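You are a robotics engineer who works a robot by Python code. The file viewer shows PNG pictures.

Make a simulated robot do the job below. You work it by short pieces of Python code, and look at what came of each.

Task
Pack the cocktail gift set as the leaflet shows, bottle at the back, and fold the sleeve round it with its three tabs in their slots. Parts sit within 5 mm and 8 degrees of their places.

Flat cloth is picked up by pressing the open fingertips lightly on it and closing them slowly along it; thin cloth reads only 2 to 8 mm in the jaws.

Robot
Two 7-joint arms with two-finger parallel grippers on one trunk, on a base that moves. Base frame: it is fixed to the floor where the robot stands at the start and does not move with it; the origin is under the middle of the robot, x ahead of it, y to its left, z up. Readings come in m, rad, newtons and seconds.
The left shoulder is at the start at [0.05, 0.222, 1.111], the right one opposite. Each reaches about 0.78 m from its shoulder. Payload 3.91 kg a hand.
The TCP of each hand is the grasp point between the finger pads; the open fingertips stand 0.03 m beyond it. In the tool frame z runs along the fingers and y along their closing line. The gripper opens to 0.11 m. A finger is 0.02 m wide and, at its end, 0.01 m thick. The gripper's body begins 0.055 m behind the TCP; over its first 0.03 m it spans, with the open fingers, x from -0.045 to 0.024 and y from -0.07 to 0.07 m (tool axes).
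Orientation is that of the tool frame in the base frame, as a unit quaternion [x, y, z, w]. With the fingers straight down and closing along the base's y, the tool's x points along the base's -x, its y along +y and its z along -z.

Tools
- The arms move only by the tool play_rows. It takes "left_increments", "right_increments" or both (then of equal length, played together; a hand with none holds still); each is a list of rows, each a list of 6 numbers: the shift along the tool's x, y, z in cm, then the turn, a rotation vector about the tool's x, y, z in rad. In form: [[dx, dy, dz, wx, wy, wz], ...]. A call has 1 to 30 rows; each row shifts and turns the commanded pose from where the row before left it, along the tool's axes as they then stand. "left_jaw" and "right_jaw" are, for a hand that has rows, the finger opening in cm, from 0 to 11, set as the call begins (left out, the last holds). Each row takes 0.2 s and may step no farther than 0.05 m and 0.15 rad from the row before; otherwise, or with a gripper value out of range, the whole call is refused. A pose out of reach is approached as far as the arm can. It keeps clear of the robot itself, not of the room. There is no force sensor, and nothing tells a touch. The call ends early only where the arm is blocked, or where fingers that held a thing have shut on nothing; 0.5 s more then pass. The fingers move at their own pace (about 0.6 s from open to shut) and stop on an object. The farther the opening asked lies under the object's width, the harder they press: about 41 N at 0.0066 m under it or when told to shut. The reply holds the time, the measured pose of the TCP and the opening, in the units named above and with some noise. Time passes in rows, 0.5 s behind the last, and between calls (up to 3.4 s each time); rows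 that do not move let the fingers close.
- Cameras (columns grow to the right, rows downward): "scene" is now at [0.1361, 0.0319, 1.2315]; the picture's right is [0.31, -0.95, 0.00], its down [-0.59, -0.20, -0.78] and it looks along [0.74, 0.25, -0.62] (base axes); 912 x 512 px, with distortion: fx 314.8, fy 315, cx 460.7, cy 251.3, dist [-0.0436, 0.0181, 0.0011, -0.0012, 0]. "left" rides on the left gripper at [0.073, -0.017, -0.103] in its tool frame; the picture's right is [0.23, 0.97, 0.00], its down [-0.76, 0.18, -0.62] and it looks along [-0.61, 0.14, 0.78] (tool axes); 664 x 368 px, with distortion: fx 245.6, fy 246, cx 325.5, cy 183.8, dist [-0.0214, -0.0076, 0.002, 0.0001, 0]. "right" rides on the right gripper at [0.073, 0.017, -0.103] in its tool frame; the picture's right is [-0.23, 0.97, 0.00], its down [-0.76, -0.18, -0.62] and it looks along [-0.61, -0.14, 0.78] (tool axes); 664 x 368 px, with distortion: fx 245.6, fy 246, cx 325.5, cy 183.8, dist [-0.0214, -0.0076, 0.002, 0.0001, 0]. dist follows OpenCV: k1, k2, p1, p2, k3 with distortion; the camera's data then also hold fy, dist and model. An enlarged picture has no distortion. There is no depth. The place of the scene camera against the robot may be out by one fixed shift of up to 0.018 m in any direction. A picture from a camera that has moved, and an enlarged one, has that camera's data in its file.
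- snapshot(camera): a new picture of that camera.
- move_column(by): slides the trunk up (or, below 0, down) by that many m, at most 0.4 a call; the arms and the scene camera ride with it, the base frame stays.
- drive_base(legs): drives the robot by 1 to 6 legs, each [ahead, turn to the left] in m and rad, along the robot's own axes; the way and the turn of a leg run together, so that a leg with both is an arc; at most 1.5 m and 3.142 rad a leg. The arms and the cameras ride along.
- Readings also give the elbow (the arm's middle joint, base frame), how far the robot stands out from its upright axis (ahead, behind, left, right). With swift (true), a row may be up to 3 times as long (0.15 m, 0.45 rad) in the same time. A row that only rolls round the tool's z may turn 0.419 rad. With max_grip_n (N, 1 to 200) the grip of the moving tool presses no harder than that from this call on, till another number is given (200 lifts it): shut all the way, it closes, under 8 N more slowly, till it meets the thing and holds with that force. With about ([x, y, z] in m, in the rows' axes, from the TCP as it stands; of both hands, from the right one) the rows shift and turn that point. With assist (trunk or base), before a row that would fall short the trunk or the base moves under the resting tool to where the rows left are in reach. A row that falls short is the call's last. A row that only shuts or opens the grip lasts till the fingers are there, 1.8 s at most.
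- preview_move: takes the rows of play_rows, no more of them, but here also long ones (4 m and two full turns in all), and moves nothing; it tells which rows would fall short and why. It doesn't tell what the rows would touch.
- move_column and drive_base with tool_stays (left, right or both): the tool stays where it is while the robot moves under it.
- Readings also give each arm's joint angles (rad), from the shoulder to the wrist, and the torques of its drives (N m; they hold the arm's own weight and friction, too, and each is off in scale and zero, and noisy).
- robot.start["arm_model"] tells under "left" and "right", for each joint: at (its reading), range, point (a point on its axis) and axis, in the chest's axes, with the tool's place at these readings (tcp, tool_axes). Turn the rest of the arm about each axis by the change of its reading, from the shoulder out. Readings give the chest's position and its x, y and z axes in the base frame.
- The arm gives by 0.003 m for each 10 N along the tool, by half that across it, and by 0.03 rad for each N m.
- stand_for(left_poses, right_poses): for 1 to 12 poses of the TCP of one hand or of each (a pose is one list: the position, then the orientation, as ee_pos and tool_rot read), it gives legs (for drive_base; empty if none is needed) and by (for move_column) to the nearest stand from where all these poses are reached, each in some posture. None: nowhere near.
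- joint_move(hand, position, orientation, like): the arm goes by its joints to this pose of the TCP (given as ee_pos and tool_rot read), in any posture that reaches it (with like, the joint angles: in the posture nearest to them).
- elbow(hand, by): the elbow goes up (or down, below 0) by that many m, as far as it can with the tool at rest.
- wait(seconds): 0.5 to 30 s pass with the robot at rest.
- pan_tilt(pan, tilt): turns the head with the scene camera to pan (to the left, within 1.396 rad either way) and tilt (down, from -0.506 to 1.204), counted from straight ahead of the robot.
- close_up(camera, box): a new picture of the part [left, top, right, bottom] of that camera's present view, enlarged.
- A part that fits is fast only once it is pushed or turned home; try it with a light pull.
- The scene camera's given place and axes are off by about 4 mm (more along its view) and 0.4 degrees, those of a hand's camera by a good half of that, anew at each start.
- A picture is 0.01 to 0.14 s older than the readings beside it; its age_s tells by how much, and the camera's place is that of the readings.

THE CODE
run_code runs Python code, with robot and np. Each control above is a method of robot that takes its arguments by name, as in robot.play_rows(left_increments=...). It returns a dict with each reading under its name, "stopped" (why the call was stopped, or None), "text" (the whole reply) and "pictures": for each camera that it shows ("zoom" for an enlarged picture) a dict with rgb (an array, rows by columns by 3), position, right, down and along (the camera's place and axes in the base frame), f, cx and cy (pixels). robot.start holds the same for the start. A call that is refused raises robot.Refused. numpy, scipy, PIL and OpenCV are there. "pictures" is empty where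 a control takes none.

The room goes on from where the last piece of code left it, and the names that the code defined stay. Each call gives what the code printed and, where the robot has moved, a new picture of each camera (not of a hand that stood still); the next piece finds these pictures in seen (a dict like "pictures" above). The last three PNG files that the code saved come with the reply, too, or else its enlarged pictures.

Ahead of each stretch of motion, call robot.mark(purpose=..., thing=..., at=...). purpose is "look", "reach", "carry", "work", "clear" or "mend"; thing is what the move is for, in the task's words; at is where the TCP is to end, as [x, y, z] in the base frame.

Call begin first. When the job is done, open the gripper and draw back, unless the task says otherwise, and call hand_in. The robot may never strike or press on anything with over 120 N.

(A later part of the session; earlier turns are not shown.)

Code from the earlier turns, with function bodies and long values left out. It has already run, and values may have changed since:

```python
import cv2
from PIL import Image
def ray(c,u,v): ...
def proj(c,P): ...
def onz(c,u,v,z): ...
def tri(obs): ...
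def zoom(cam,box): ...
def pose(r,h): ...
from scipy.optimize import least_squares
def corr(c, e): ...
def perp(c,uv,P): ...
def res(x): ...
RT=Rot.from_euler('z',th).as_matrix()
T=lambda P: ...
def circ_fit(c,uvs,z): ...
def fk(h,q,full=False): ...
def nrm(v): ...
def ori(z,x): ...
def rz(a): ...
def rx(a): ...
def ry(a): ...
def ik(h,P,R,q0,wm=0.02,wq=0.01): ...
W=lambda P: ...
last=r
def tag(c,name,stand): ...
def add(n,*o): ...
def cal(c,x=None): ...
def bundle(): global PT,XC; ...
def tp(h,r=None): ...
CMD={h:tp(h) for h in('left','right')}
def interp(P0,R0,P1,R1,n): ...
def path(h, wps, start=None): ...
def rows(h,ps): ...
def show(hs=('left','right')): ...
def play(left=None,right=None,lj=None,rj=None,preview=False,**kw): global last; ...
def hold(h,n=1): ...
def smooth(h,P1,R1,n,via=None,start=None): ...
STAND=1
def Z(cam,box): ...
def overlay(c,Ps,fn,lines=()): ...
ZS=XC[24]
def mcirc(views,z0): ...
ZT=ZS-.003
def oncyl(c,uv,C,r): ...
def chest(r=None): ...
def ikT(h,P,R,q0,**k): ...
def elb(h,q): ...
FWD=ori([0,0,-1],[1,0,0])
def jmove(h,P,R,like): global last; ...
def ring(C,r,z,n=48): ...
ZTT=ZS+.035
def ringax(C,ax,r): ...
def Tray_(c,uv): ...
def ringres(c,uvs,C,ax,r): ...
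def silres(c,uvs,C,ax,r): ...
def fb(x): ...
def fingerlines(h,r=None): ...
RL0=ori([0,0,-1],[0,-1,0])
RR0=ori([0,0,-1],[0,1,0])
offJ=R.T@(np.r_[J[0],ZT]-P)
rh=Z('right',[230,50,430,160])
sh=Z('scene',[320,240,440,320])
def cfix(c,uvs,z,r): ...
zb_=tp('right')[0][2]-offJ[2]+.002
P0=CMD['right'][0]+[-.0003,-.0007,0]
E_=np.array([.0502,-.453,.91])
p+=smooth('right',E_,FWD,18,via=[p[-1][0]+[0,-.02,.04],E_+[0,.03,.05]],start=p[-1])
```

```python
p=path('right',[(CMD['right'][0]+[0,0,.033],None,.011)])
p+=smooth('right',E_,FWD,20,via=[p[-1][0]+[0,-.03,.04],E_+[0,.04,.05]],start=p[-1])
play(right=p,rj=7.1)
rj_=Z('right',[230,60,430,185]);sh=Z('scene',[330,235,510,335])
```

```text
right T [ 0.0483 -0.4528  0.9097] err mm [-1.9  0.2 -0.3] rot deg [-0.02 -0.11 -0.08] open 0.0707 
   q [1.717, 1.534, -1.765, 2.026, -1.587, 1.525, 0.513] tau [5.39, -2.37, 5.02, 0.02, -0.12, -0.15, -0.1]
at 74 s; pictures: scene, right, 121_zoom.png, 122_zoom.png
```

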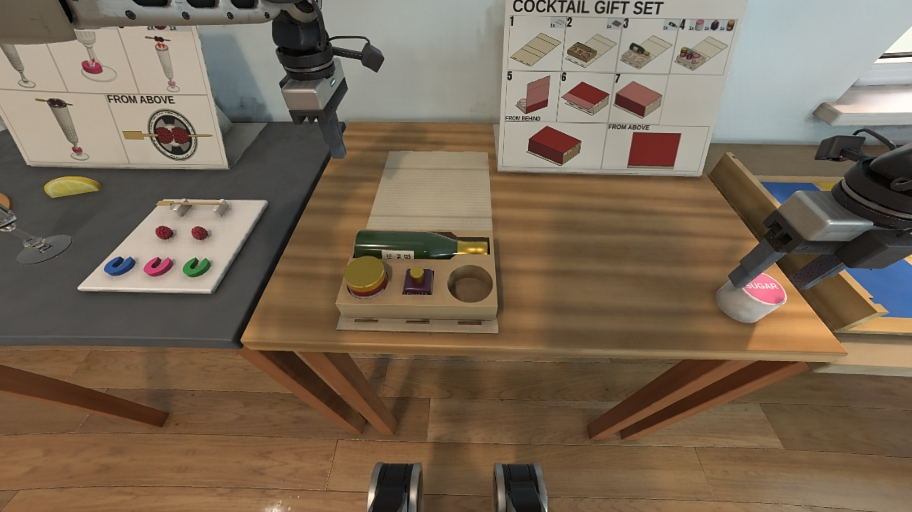

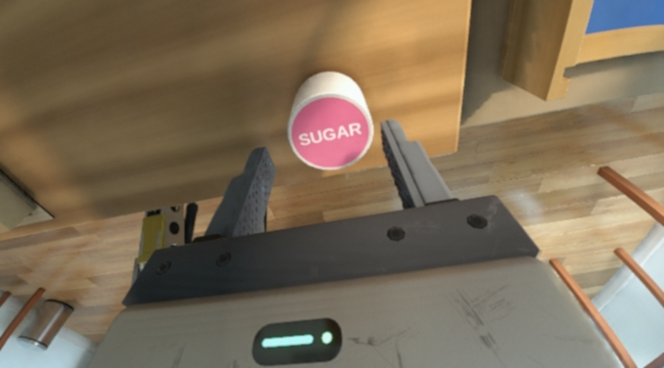

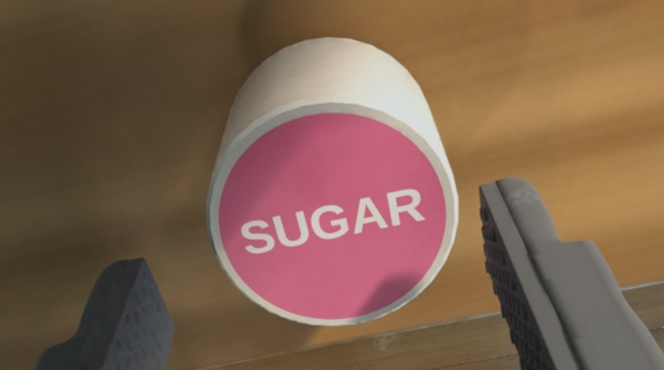

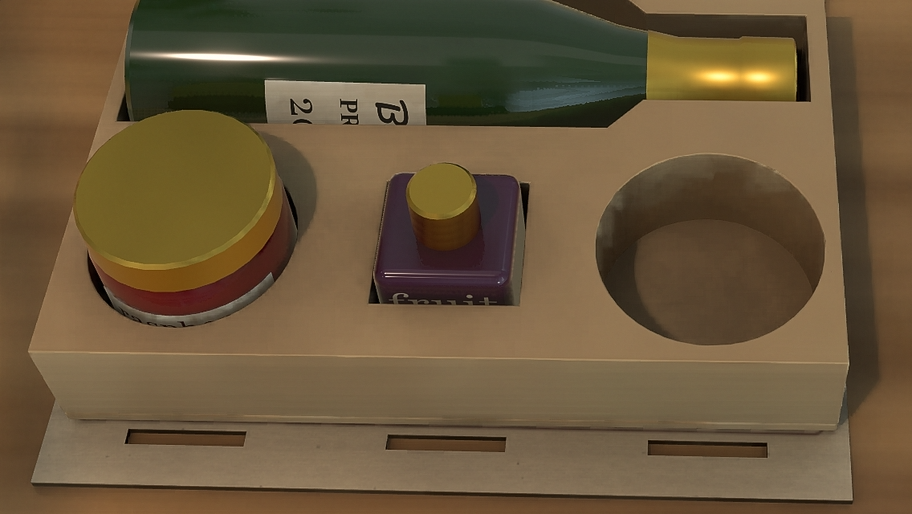

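```python
J=circ_fit(cal(rj_),[(207,215),(243,135),(335,101),(424,132),(459,212),(422,294),(335,326),(244,295)],.8675);print(J)
err=tp('right')[0]-CMD['right'][0]
G=np.r_[J[0]-err[:2]*.4,.8846];print(G)
assert np.linalg.norm(G[:2]-CMD['right'][0][:2])<.005
play(right=path('right',[(G,None,.007)]))
play(right=hold('right'),rj=0,max_grip_n=30)
rg=Z('right',[230,80,430,210]);P,R=tp('right');offJ=R.T@(np.r_[J[0],ZT]-P);print(offJ)
assert .053<last['right_opening']<.06
robot.mark(purpose='carry',thing='sugar tin',at=list(W([.0535,-.069,.8915])))
p=path('right',[(CMD['right'][0]+[0,0,.016],None,.008)])
E_=np.array([.0532-offJ[0],-.0686,ZTT+.007+offJ[2]])
p+=smooth('right',E_,FWD,17,via=[p[-1][0]+[0,0.03,.08],E_+[0,-.06,.05]],start=p[-1])
play(right=p)
rh=Z('right',[230,50,430,200]);sh=Z('scene',[410,240,530,325])
```

```text
(array([ 0.0479, -0.4543]), np.float64(0.0286), 0.0003)
[ 0.0486 -0.4544  0.8846]
right T [ 0.0478 -0.4541  0.8848] err mm [-0.9  0.4  0.2] rot deg [-0.02 -0.11  0.05] open 0.0707 
   q [1.662, 1.531, -1.796, 2.019, -1.627, 1.449, 0.513] tau [5.27, -1.05, 5.11, 1.12, -0.11, -0.15, -0.09]
right T [ 0.0476 -0.4541  0.8847] err mm [-1.   0.3  0.1] rot deg [-0.04 -0.23  0.05] open 0.0573 
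   q [1.662, 1.531, -1.796, 2.021, -1.627, 1.447, 0.513] tau [5.38, -1.21, 5.26, 0.8, -0.05, -0.09, -0.11]
[-0.      0.0002  0.0633]
right T [ 0.0533 -0.0682  0.9288] err mm [ 0.1  0.4 -0.9] rot deg [-0.04 -0.23 -0.08] open 0.0573 
   q [1.759, 0.332, -1.738, 1.922, -1.44, 1.412, 1.585] tau [11.15, -0.26, 5.37, -0.23, -0.16, -0.12, -0.02]
at 81 s; pictures: scene, right, 126_zoom.png, 128_zoom.png, 129_zoom.png
```

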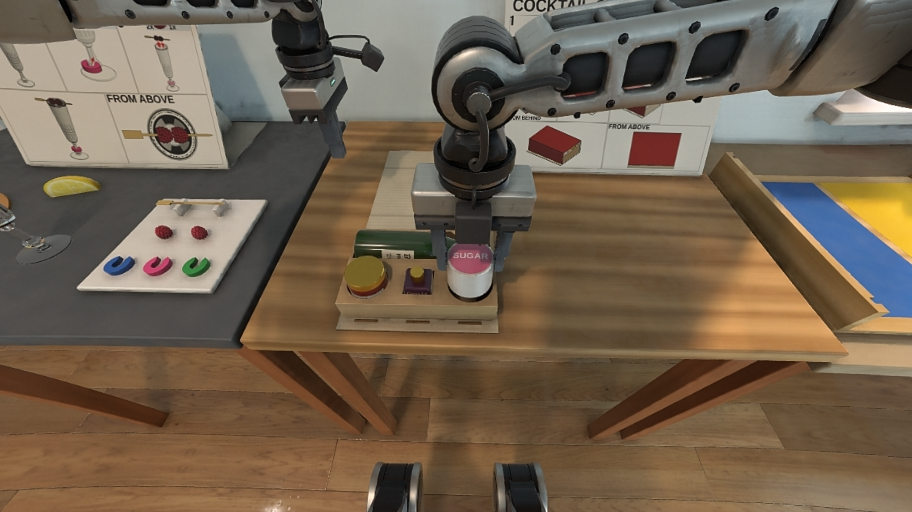

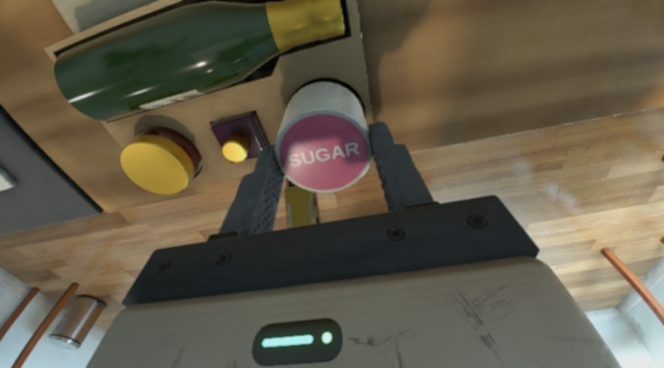

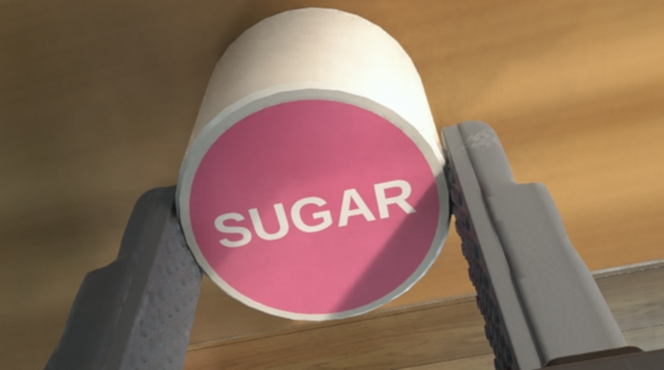

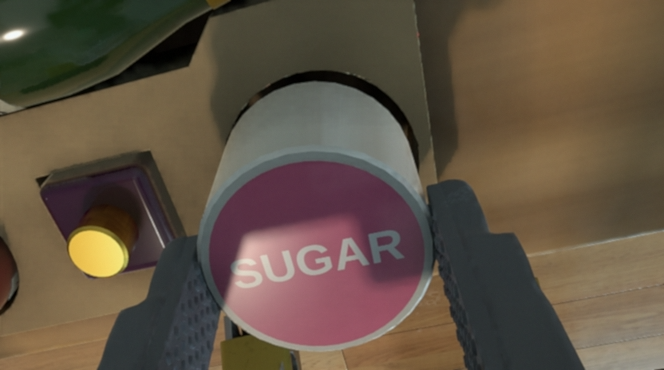

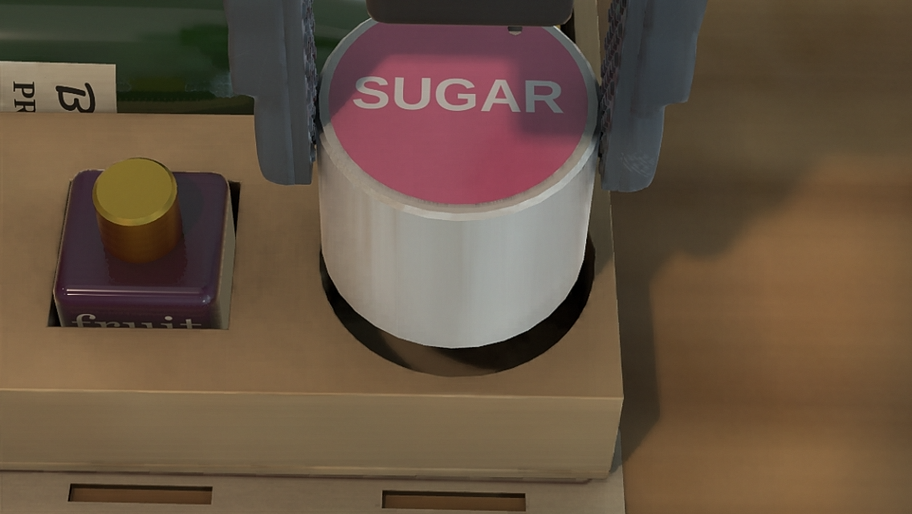

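```python
zb_=tp('right')[0][2]-offJ[2]+.001
a1=cfix(rh,[(229,133),(250,98),(285,77),(322,70),(370,82),(402,111),(419,155)],ZTT,.0303);b1=cfix(rh,[(240,118),(277,90),(320,81),(368,94),(402,132)],zb_,.0285)
a2=cfix(sh,[(320,265),(335,315),(385,360),(455,377),(525,364),(577,320),(595,262)],ZTT,.0305);b2=cfix(sh,[(330,280),(380,328),(455,348),(525,333),(578,278)],zb_,.0285)
print(a1,b1,a2,b2);d=((a1[0]-b1[0])+(a2[0]-b2[0]))/2;print(d)
assert np.linalg.norm(d)<.003
P0=CMD['right'][0]+np.r_[d,0]*.8+[-.0004,0,0]
play(right=path('right',[([P0[0],P0[1],.923],None,.003),([P0[0],P0[1],.897],None,.006),([P0[0],P0[1],.8918],None,.003)]))
rg2=Z('right',[230,80,430,210])
```

```text
(array([ 0.0538, -0.0665]), np.float64(0.0002)) (array([ 0.0548, -0.0655]), np.float64(0.0003)) (array([ 0.054 , -0.0689]), np.float64(0.0002)) (array([ 0.0547, -0.068 ]), np.float64(0.0005))
[-0.0009 -0.001 ]
right T [ 0.0532 -0.0699  0.8912] err mm [ 1.1 -0.5 -0.6] rot deg [-0.02 -0.11  0.05] open 0.0573 
   q [1.695, 0.328, -1.796, 1.92, -1.524, 1.358, 1.595] tau [11.51, 0.15, 5.54, 0.04, -0.04, -0.02, -0.08]
at 83 s; pictures: scene, right, 132_zoom.png
```

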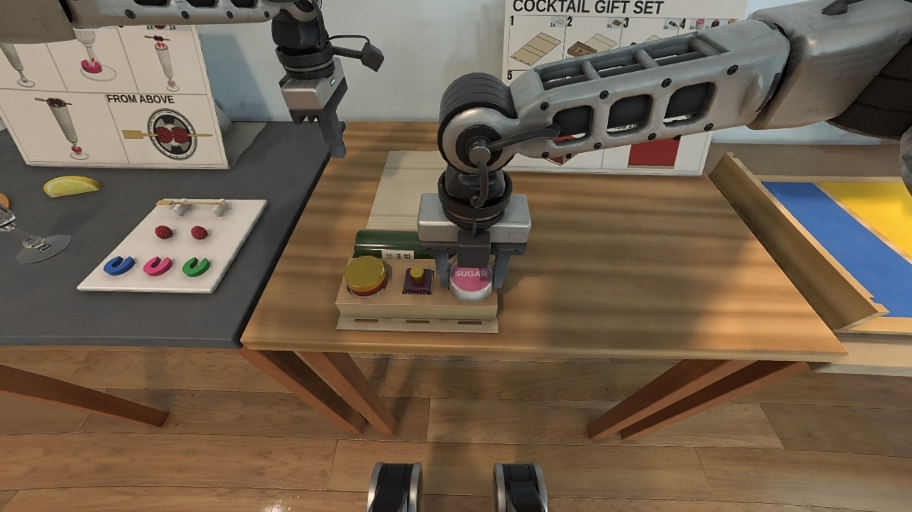

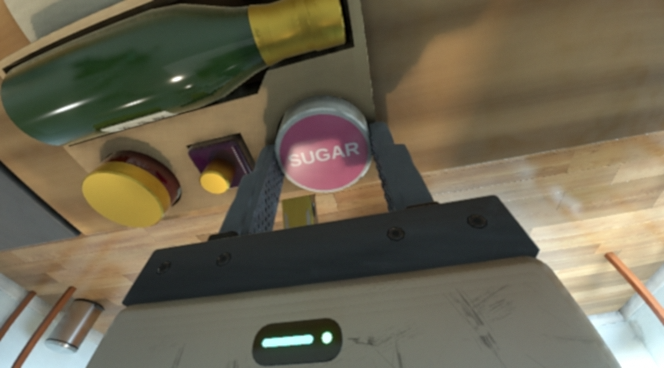

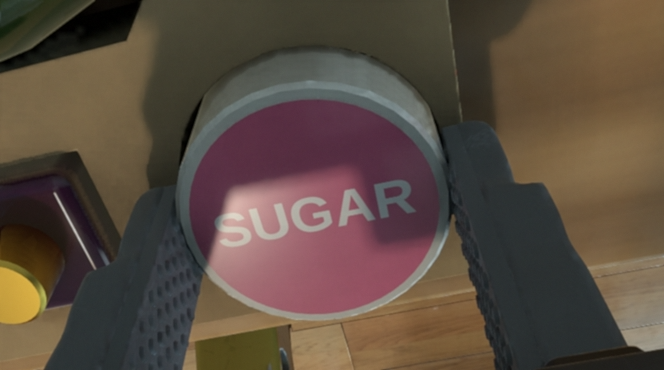

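```python
robot.mark(purpose='clear',thing='sugar tin',at=list(W(CMD['right'][0]+[0,0,.035])))
play(right=hold('right'),rj=6.7)
play(right=path('right',[(CMD['right'][0]+[0,0,.04],None,.014)]))
UG=.283
robot.mark(purpose='reach',thing='sleeve',at=list(W([UG,-.118,ZT+.03])))
pr_=smooth('right',[UG,-.126,ZT+.037],RR0,16,via=[[.12,-.09,.97],[UG,-.126,.94]])
pl_=smooth('left',[UG,.126,ZT+.037],RL0,16)
play(left=pl_,right=pr_,preview=True)
play(left=pl_,right=pr_,rj=0,lj=0,max_grip_n=30)
la=Z('left',[150,20,550,240]);ra=Z('right',[110,20,510,240]);sh=Z('scene',[320,150,530,340])
```

```text
right T [ 0.0533 -0.0699  0.8912] err mm [ 1.2 -0.5 -0.6] rot deg [-0.02 -0.11  0.05] open 0.0671 
   q [1.695, 0.328, -1.796, 1.92, -1.524, 1.358, 1.593] tau [11.01, -0.17, 5.32, 0.09, -0.06, -0.03, -0.03]
right T [ 0.052  -0.0699  0.9314] err mm [-0.1 -0.5 -0.4] rot deg [-0.02 -0.11  0.05] open 0.0671 
   q [1.759, 0.339, -1.728, 1.925, -1.438, 1.422, 1.581] tau [11.13, -0.16, 5.16, -0.4, -0.01, 0.0, -0.18]
every row is in reach
left T [0.283  0.1248 0.8579] err mm [ 0.  -1.2 -0.5] rot deg [ 0.13 -0.19  0.  ] open 0.0 
   q [1.655, 0.307, -2.049, 0.904, -1.218, 1.271, -1.063] tau [11.86, -0.52, 3.64, -1.95, -0.01, 0.02, -0.01]
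right T [ 0.2823 -0.1253  0.8588] err mm [-0.7  0.7  0.4] rot deg [ 0.    0.   -0.07] open 0.0 
   q [1.508, 0.119, -1.703, 0.778, -1.513, 1.426, -0.892] tau [14.99, -0.96, 3.63, -0.06, 0.02, -0.08, -0.1]
at 89 s; pictures: scene, right, left, 138_zoom.png, 139_zoom.png, 140_zoom.png
```

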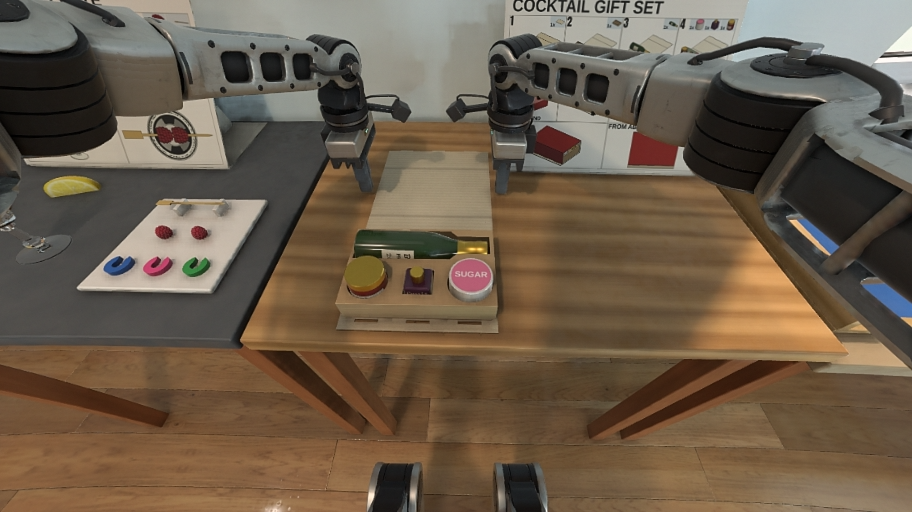

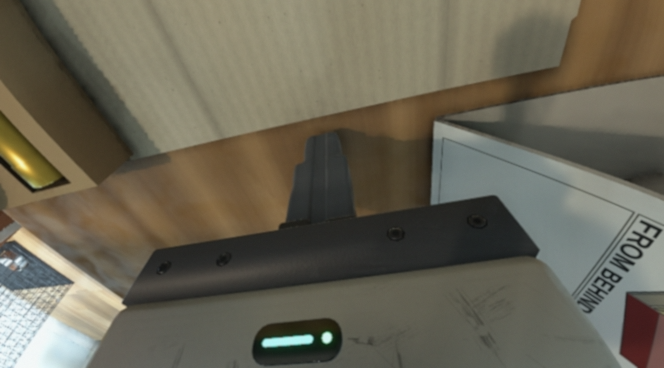

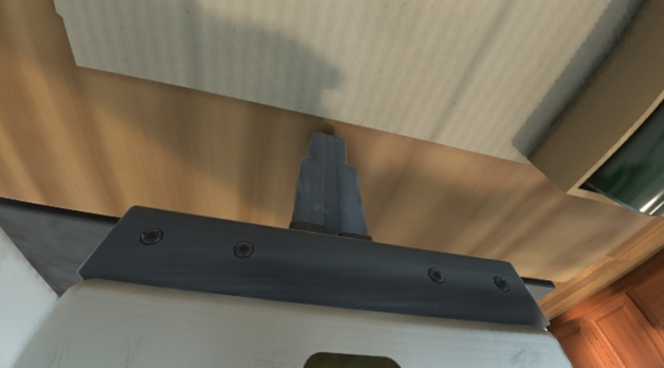

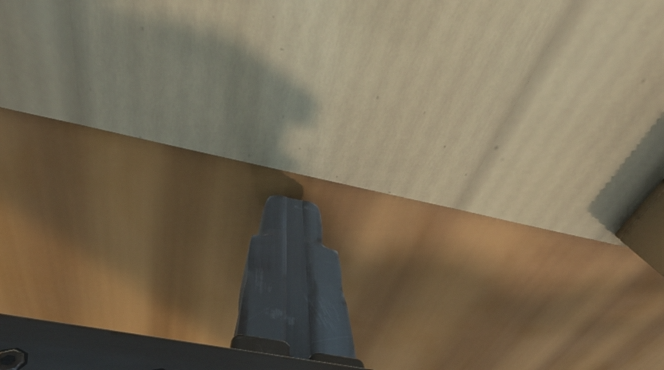

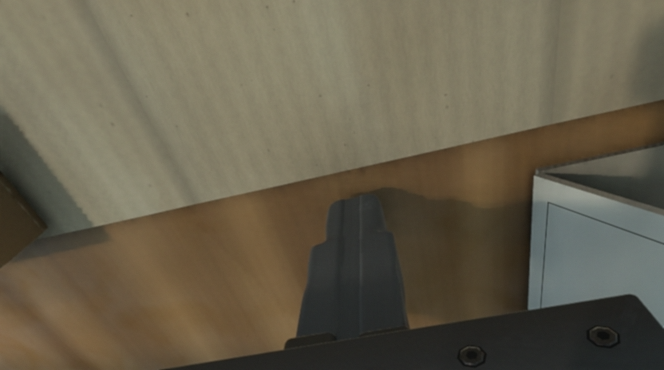

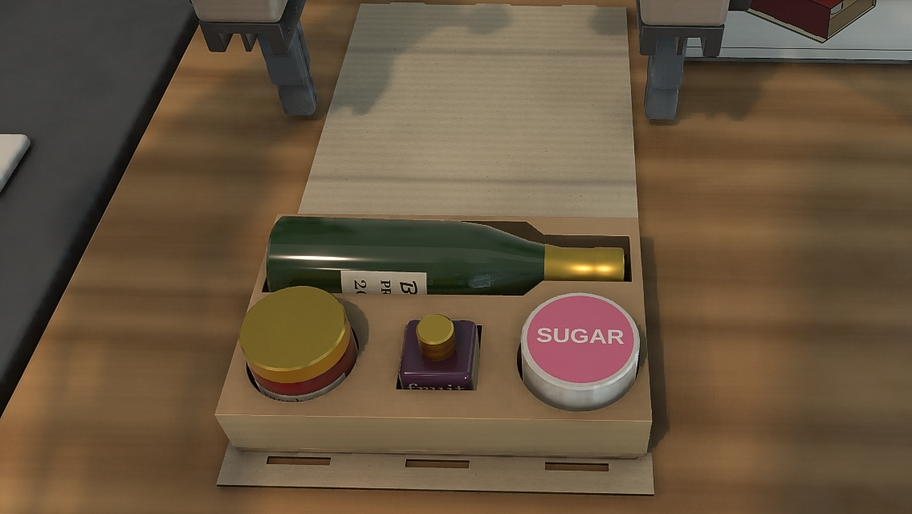

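```python
def SEEN(n): return tag(dict(seen[n]),n,STAND)
Lf,Rf=SEEN('left'),SEEN('right')
print('L edge',[T(onz(cal(la),*uv,ZS))[:2] for uv in [(0,107),(300,173.5),(600,240.5),(462,185),(560,40),(78,100),(68,30)]],T(onz(cal(Lf),76,65,ZS)))
print('R edge',[T(onz(cal(ra),*uv,ZS))[:2] for uv in [(110,223),(350,169.5),(664,99),(180,180),(75,40),(549,100),(552,30)]],T(onz(cal(Rf),559,66,ZS)))
print('S',[T(onz(cal(sh),*uv,ZS))[:2] for uv in [(360,3),(626,7),(329,110),(632,115),(320,177),(620,182.5),(217,485),(654,494)]])
for a,b in(((Lf,76,65),(sh,360,3)),((Rf,559,66),(sh,626,7))):
    P,e=tri([(cal(o[0]),o[1],o[2]) for o in(a,b)]);print(T(P),e)
s1_=Z('scene',[348,178,392,202]);s2_=Z('scene',[478,180,522,204])
overlay(s1_,[],'a.png',fingerlines('left'));overlay(s2_,[],'b.png',fingerlines('right'))
```

```text
L edge [array([0.3819, 0.1063]), array([0.2822, 0.1062]), array([0.1585, 0.1061]), array([0.2239, 0.097 ]), array([0.2186, 0.0492]), array([0.3571, 0.0984]), array([0.358 , 0.0791])] [0.4187 0.1061 0.8244]
R edge [array([ 0.1806, -0.1048]), array([ 0.2839, -0.1052]), array([ 0.3945, -0.1055]), array([ 0.2187, -0.0941]), array([ 0.2104, -0.0441]), array([ 0.3563, -0.0967]), array([ 0.3559, -0.0757])] [ 0.42   -0.1055  0.8244]
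S [array([0.4187, 0.1077]), array([ 0.4168, -0.1071]), array([0.2847, 0.1071]), array([ 0.2832, -0.1068]), array([0.2168, 0.1   ]), array([ 0.2154, -0.0964]), array([-0.0007,  0.1076]), array([-0.0009, -0.1067])]
[0.4197 0.1073 0.8235] [0.7, 0.7]
[ 0.4241 -0.1076  0.8197] [0.1, 0.1]
at 89 s; pictures: a.png, b.png
```

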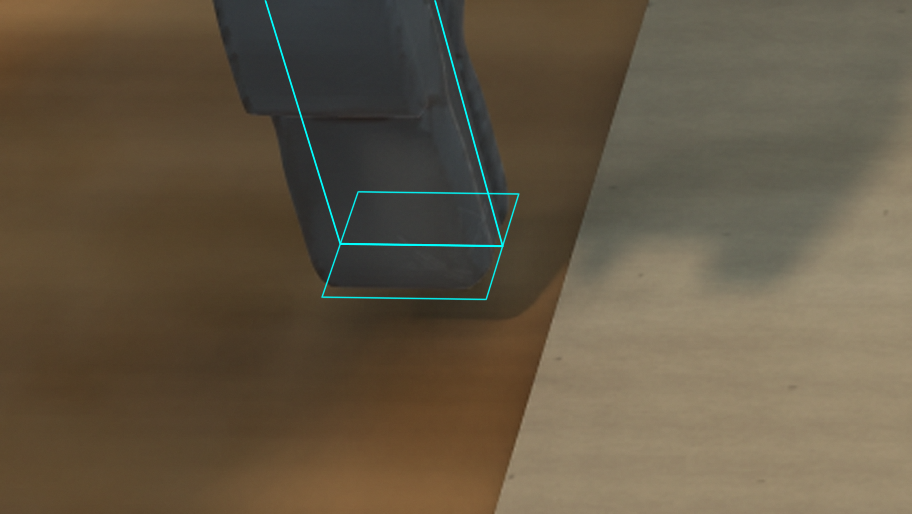

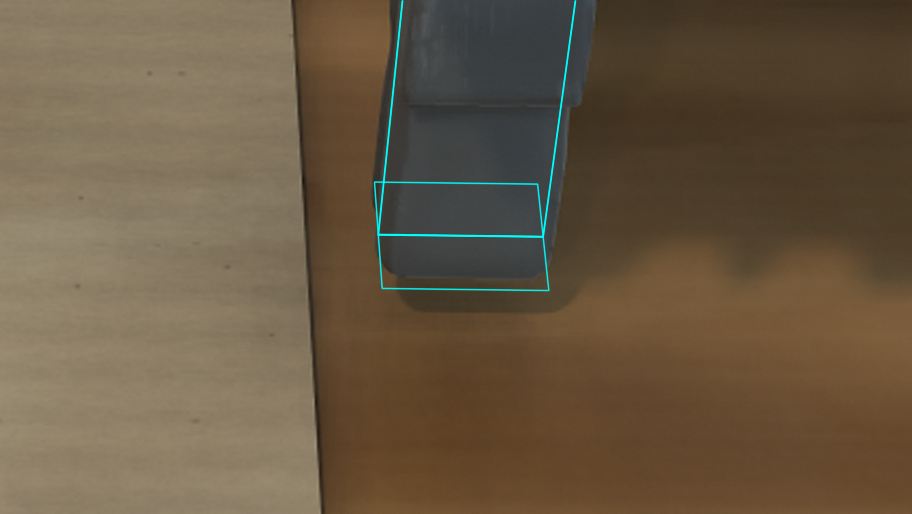

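```python
play(left=path('left',[([UG,.1215,.849],None,.003)]),right=path('right',[([UG,-.1215,.849],None,.003)]))
def tipviews():
    a=Z('scene',[348,180,392,204]);b=Z('scene',[478,182,522,206]);c=Z('left',[275,105,380,163]);d=Z('right',[275,105,380,163])
    top=np.hstack([cv2.resize(x['rgb'],(664,370)) for x in(a,b)]);bot=np.hstack([c['rgb'],d['rgb']]);Image.fromarray(np.vstack([top,bot])).save('a.png')
tipviews()
```

```text
left T [0.2825 0.1232 0.85  ] err mm [-0.5  1.7  1. ] rot deg [ 0.04 -0.25  0.09] open 0.0 
   q [1.637, 0.295, -2.049, 0.888, -1.222, 1.258, -1.063] tau [11.55, -1.14, 3.94, -1.76, 0.07, -0.07, 0.07]
right T [ 0.2817 -0.1236  0.8498] err mm [-1.3 -2.1  0.8] rot deg [ 0.07 -0.09 -0.16] open 0.0 
   q [1.491, 0.103, -1.709, 0.759, -1.518, 1.41, -0.894] tau [14.95, -1.06, 3.08, -0.33, -0.06, -0.15, -0.13]
at 90 s; pictures: scene, right, left, a.png
```

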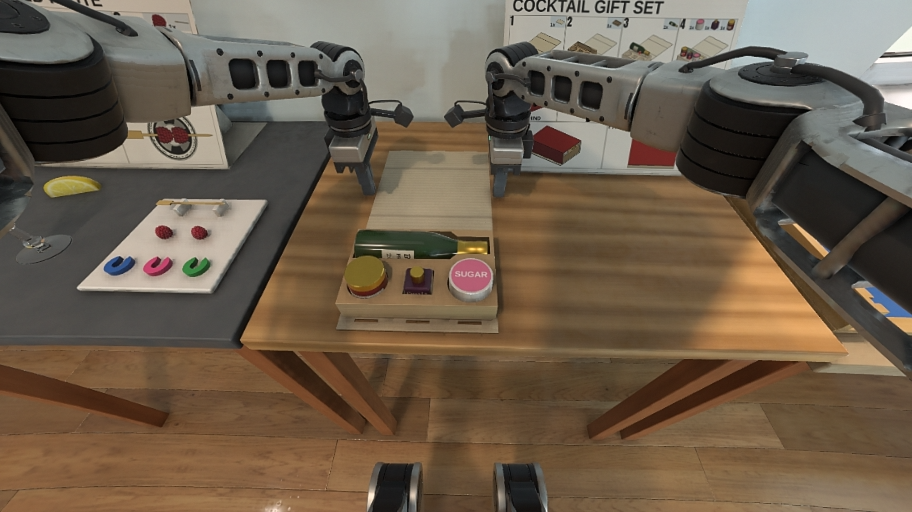

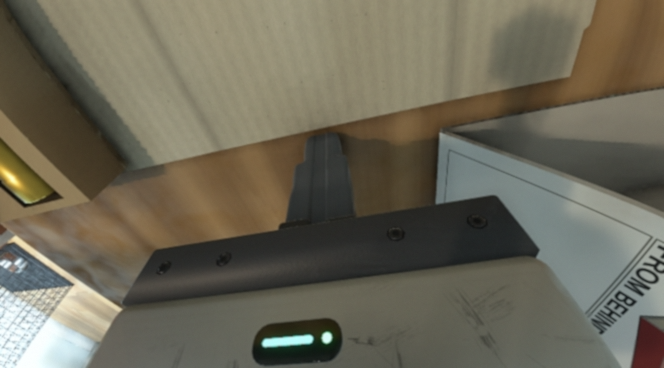

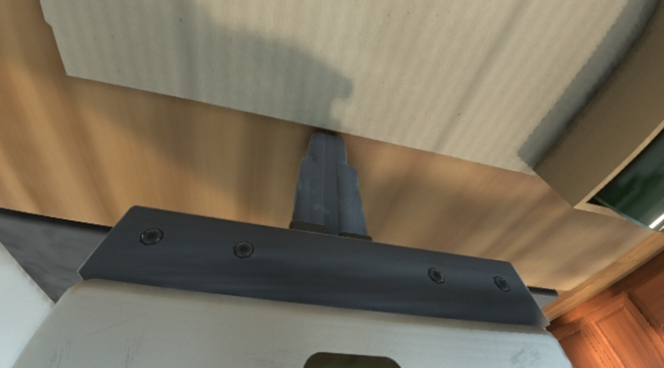

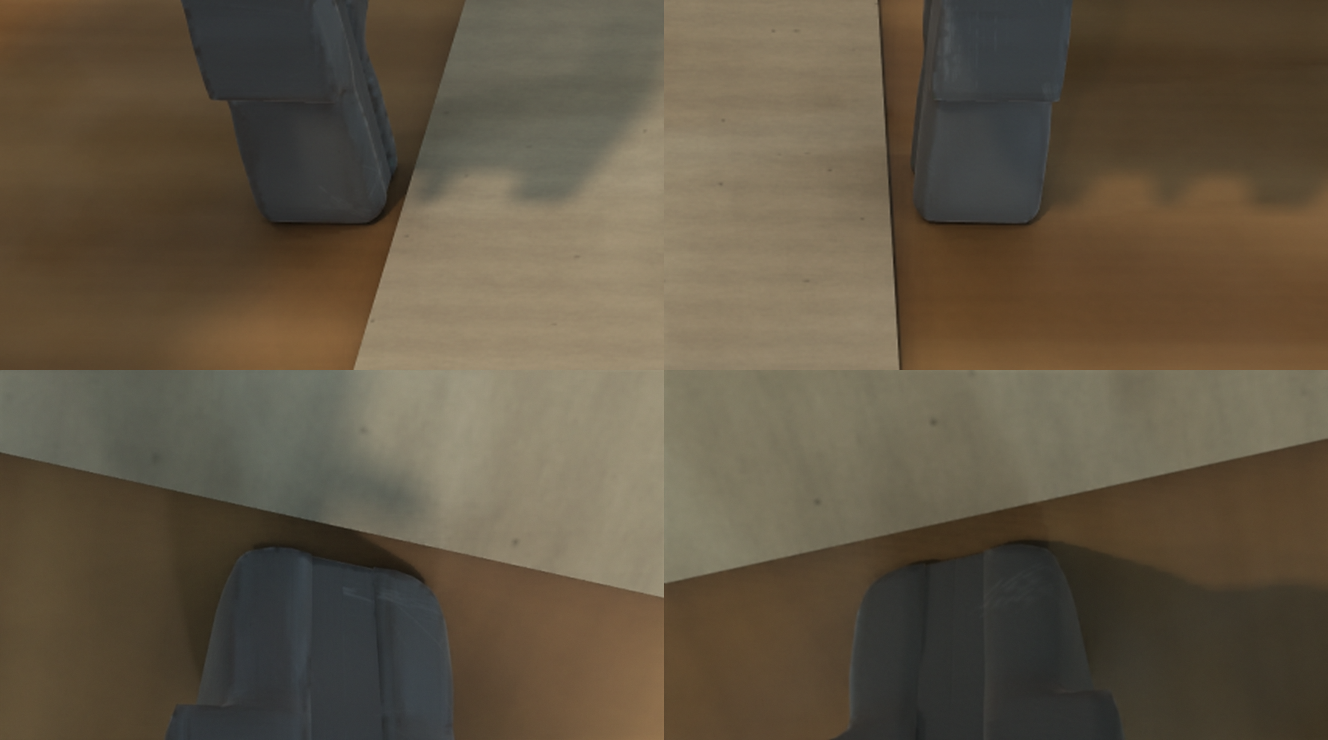

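```python
VS=.1145
play(left=path('left',[([UG,VS,.8492],None,.0015)]),right=path('right',[([UG,-VS,.8492],None,.0015)]))
tipviews()
```

```text
left T [0.2833 0.1176 0.8503] err mm [0.3 3.1 1.1] rot deg [ 0.39 -0.14  0.25] open 0.0 
   q [1.648, 0.274, -2.082, 0.88, -1.192, 1.251, -1.061] tau [11.55, -3.04, 4.64, 0.24, 1.13, -0.36, 0.1]
right T [ 0.2828 -0.1176  0.8498] err mm [-0.2 -3.1  0.6] rot deg [-0.07  0.09 -0.16] open 0.0 
   q [1.489, 0.08, -1.707, 0.731, -1.52, 1.415, -0.895] tau [14.34, -3.23, 3.72, 1.41, 0.58, -0.67, 0.02]
at 91 s; pictures: scene, right, left, a.png
```

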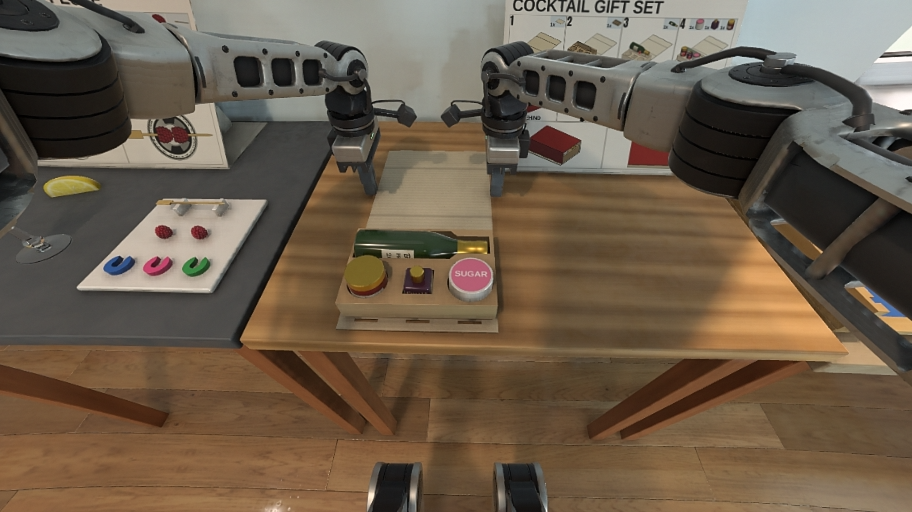

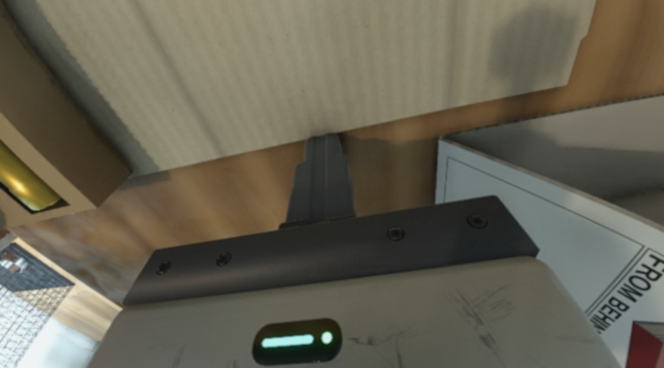

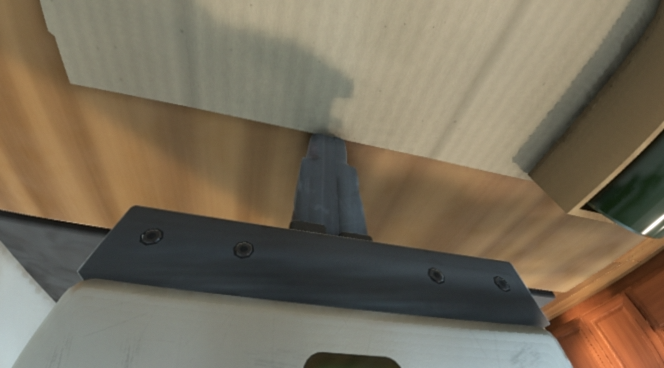

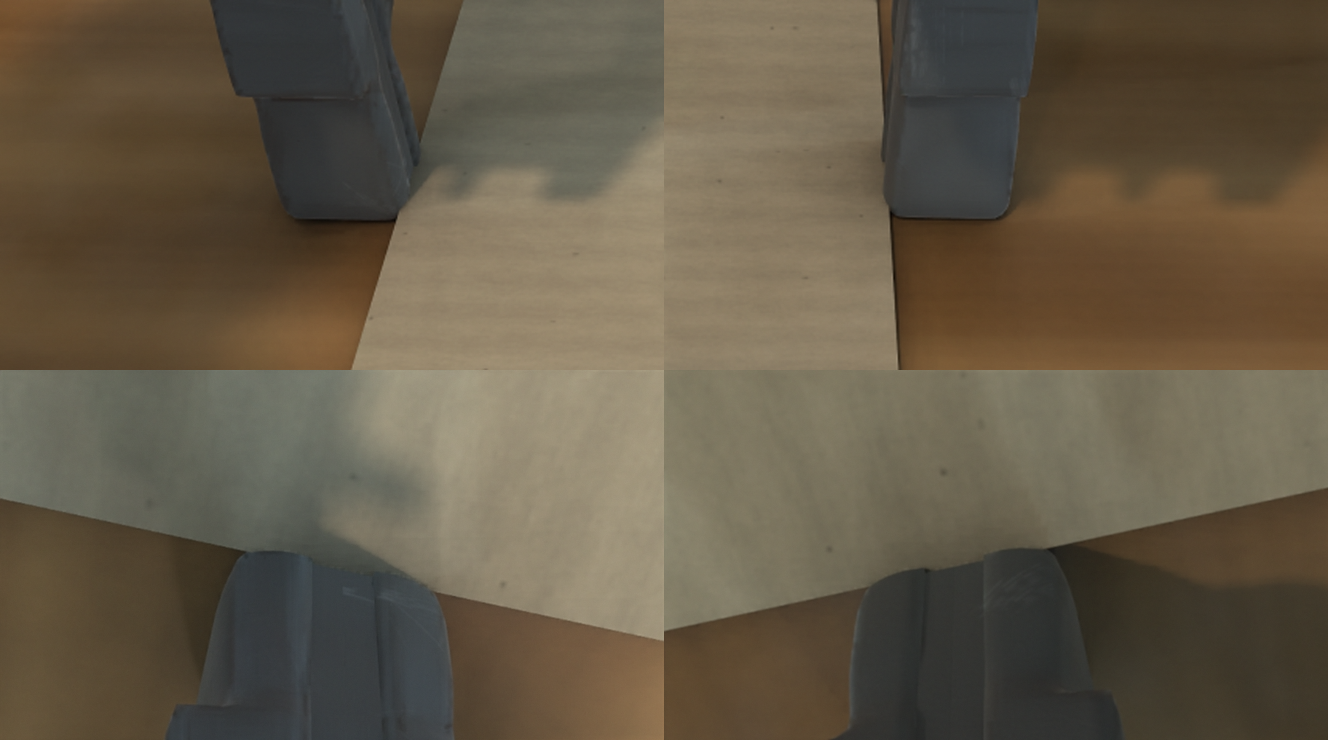

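```python
ZT=.82;ZS=.823
H1=np.array([.1525,.8215]);TIP=np.array([.01,0,.03])
C0=np.array([UG,.8200])
def edgepose(h,uz,lean,vs):
    s=1 if h=='left' else -1;R=rx(-s*lean)@(RL0 if h=='left' else RR0)
    return np.array([uz[0],s*vs,uz[1]])-R@TIP,R
def rot2(p,c,a):
    a=np.radians(a);d=p-c;return c+np.array([np.cos(a)*d[0]-np.sin(a)*d[1],np.sin(a)*d[0]+np.cos(a)*d[1]])
def force(h,r,r0):
    q=np.array(r[h+'_joint angles']);P,R,ps,ax=fk(h,q,True);P=P+R@[0,0,.03]
    J=np.cross(ax,P-ps);dt=np.array(r[h+'_joint torques'])-r0[h+'_joint torques'];w=1/np.array([.5,.5,.3,.3,.08,.08,.08])
    return RT.T@chest(r)[1]@np.linalg.lstsq(J*w[:,None],dt*w,rcond=None)[0]
Rfree={'left_joint torques':[11.7,-.8,3.8,-1.85,0,0,0],'right_joint torques':[15,-1,3.4,-.2,0,-.1,-.1]}
VS=.103
play(left=[edgepose('left',C0-[0,.0008],0,VS)],right=[edgepose('right',C0-[0,.0008],0,VS)])
print(force('left',last,Rfree),force('right',last,Rfree))
robot.mark(purpose='work',thing='sleeve',at=list(W(edgepose('right',[.085,.887],45,VS)[0])))
seq=[(1,0),(2.5,0),(4.5,0),(7,1),(9.5,3),(12,5)]
play(left=[edgepose('left',rot2(C0,H1,a),l,VS) for a,l in seq],right=[edgepose('right',rot2(C0,H1,a),l,VS) for a,l in seq])
print(force('left',last,Rfree),force('right',last,Rfree))
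sh=Z('scene',[320,120,530,240])
```

```text
left T [0.2833 0.1174 0.8503] err mm [0.3 4.4 1.1] rot deg [ 0.68 -0.35  0.25] open 0.0 
   q [1.649, 0.271, -2.084, 0.878, -1.196, 1.253, -1.058] tau [11.01, -4.72, 5.71, 0.53, 1.89, -0.66, 0.11]
right T [ 0.2829 -0.1175  0.8499] err mm [-0.1 -4.5  0.7] rot deg [-0.48  0.08 -0.32] open 0.0 
   q [1.489, 0.072, -1.709, 0.717, -1.52, 1.422, -0.899] tau [14.71, -5.05, 4.5, 1.41, 0.95, -1.73, -0.07]
[-1.6391 -8.7626 -1.0731] [ 3.1141  7.9518 -3.0136]
left T [0.2809 0.1204 0.8747] err mm [ 0.4  4.8 -1.5] rot deg [ 0.71 -0.12  0.35] open 0.0 
   q [1.686, 0.34, -2.035, 0.937, -1.154, 1.264, -1.08] tau [12.39, -3.43, 6.16, 0.57, 1.72, -0.55, 0.09]
right T [ 0.2808 -0.1193  0.875 ] err mm [ 0.3 -3.7 -1.2] rot deg [-1.12  0.13 -0.22] open 0.0 
   q [1.522, 0.155, -1.663, 0.831, -1.484, 1.421, -0.878] tau [16.61, -5.1, 6.52, 1.53, 1.46, -1.38, 0.02]
[-1.6393 -7.8823  1.5719] [0.3209 8.5118 3.4848]
at 93 s; pictures: scene, right, left, 158_zoom.png
```

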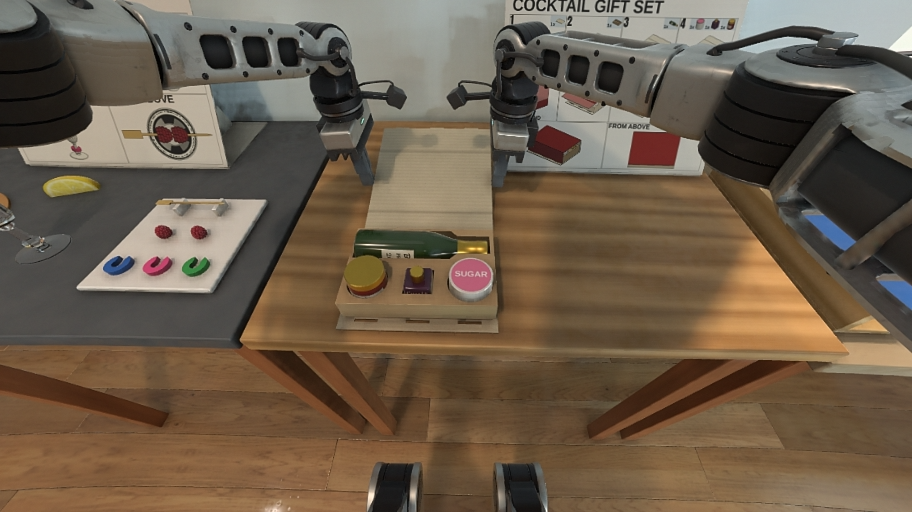

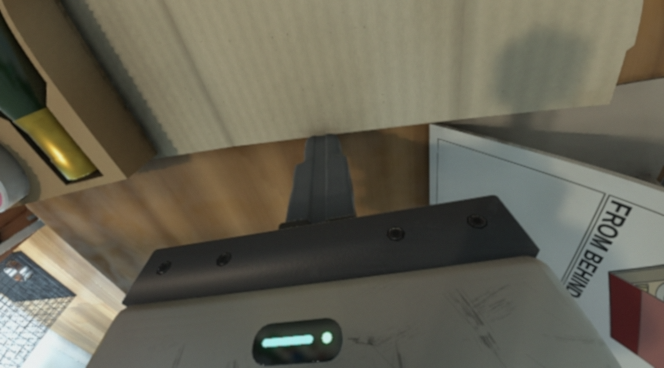

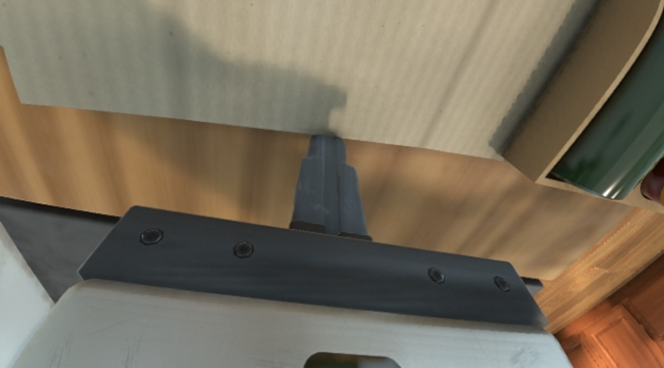

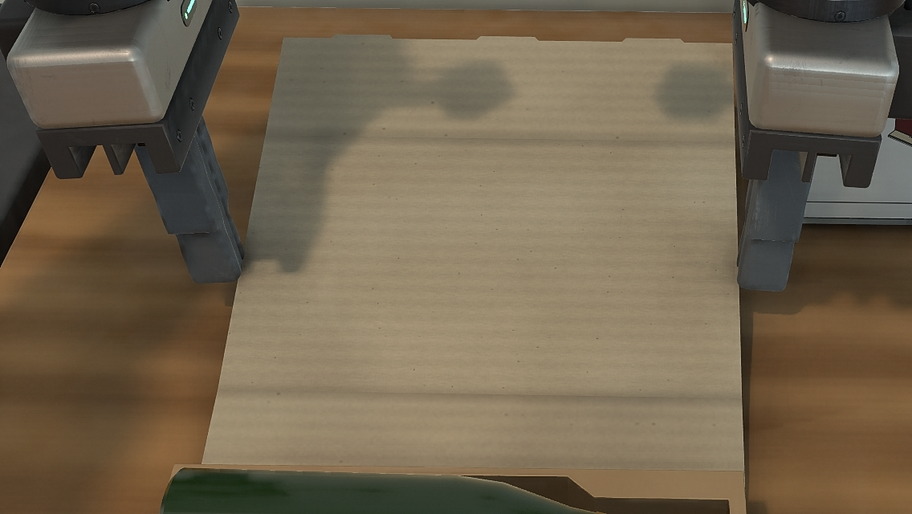

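```python
def onv(c,uv,v):
    o,d=Tray_(c,uv);X=o+d*(v-o[1])/d[1];return X[[0,2]]
Lf,Rf=SEEN('left'),SEEN('right')
print('L',[onv(Lf,uv,.1078) for uv in [(19,102),(168,119),(322,134),(424,147),(500,160)]])
print('R',[onv(Rf,uv,-.107) for uv in [(610,102),(467,119),(322,134),(227,145),(160,157)]])
for h in('left','right'):
    P,R=tp(h);print(h,P+R@TIP)
def tipviews():
    ims=[]
    for h in('left','right'):
        P,R=tp(h);u,v=proj(cal(tag(dict(robot.snapshot(camera='scene')['pictures']['scene']),'scene',STAND)),W(P+R@TIP))
        ims.append(cv2.resize(Z('scene',[u-25,v-14,u+25,v+14])['rgb'],(664,370)))
    c=Z('left',[275,105,380,163]);d=Z('right',[275,105,380,163])
    Image.fromarray(np.vstack([np.hstack(ims),np.hstack([c['rgb'],d['rgb']])])).save('a.png')
tipviews()
```

```text
L [array([0.4156, 0.8768]), array([0.358, 0.866]), array([0.2837, 0.8447]), array([0.2128, 0.8284]), array([0.1454, 0.8183])]
R [array([0.4139, 0.8783]), array([0.3555, 0.8674]), array([0.2807, 0.847 ]), array([0.2106, 0.8287]), array([0.1497, 0.8206])]
left [0.281  0.1082 0.8455]
right [ 0.2807 -0.1073  0.8457]
at 93 s; pictures: a.png
```

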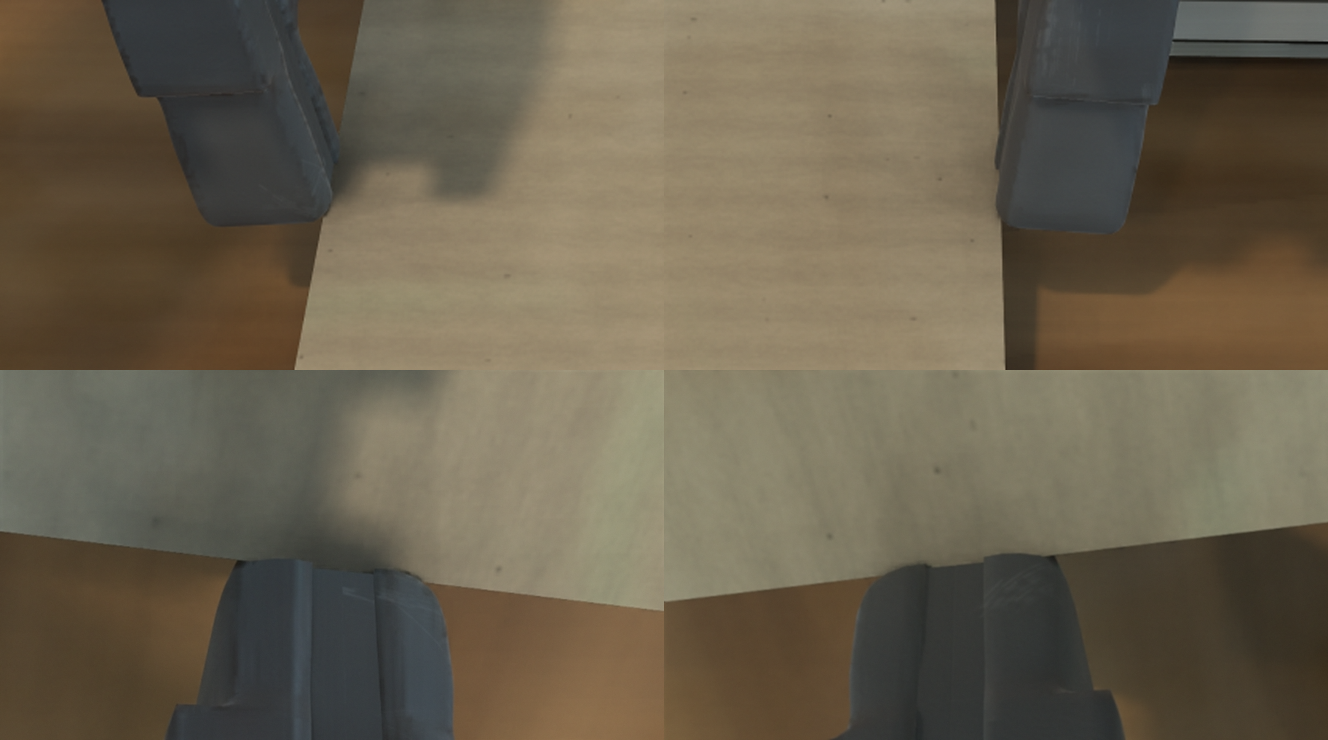

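```python
n=16
seq=[(12+(60-12)*k/n,5+(45-5)*k/n,.103-.0006*k/n) for k in range(1,n+1)]
pl_=[edgepose('left',rot2(C0,H1,a),l,v) for a,l,v in seq];pr_=[edgepose('right',rot2(C0,H1,a),l,v) for a,l,v in seq];VS=seq[-1][2]
play(left=pl_,right=pr_,preview=True)
play(left=pl_,right=pr_)
for h in('left','right'):
    P,R=tp(h);print(h,P+R@TIP,T(last[h+'_elbow']))
tipviews()
```

```text
every row is in reach
left T [0.2185 0.1304 0.9473] err mm [-0.5 -0.3 -0.6] rot deg [ 0.19 -0.14  0.31] open 0.0 
   q [1.588, 0.833, -1.705, 1.323, -0.775, 1.157, -1.307] tau [9.7, -0.41, 5.61, -0.32, 0.78, -0.03, -0.01]
right T [ 0.2194 -0.1318  0.9477] err mm [ 0.4 -1.1 -0.2] rot deg [-0.25 -0.27 -0.38] open 0.0 
   q [1.356, 0.677, -1.339, 1.435, -1.147, 1.122, -0.937] tau [12.86, -0.11, 5.75, 1.13, 0.53, -0.41, -0.07]
left [0.2187 0.1022 0.9331] [-0.0464  0.3768  1.1141]
right [ 0.2197 -0.1036  0.9334] [-0.0057 -0.4489  1.0652]
at 97 s; pictures: scene, right, left, a.png
```

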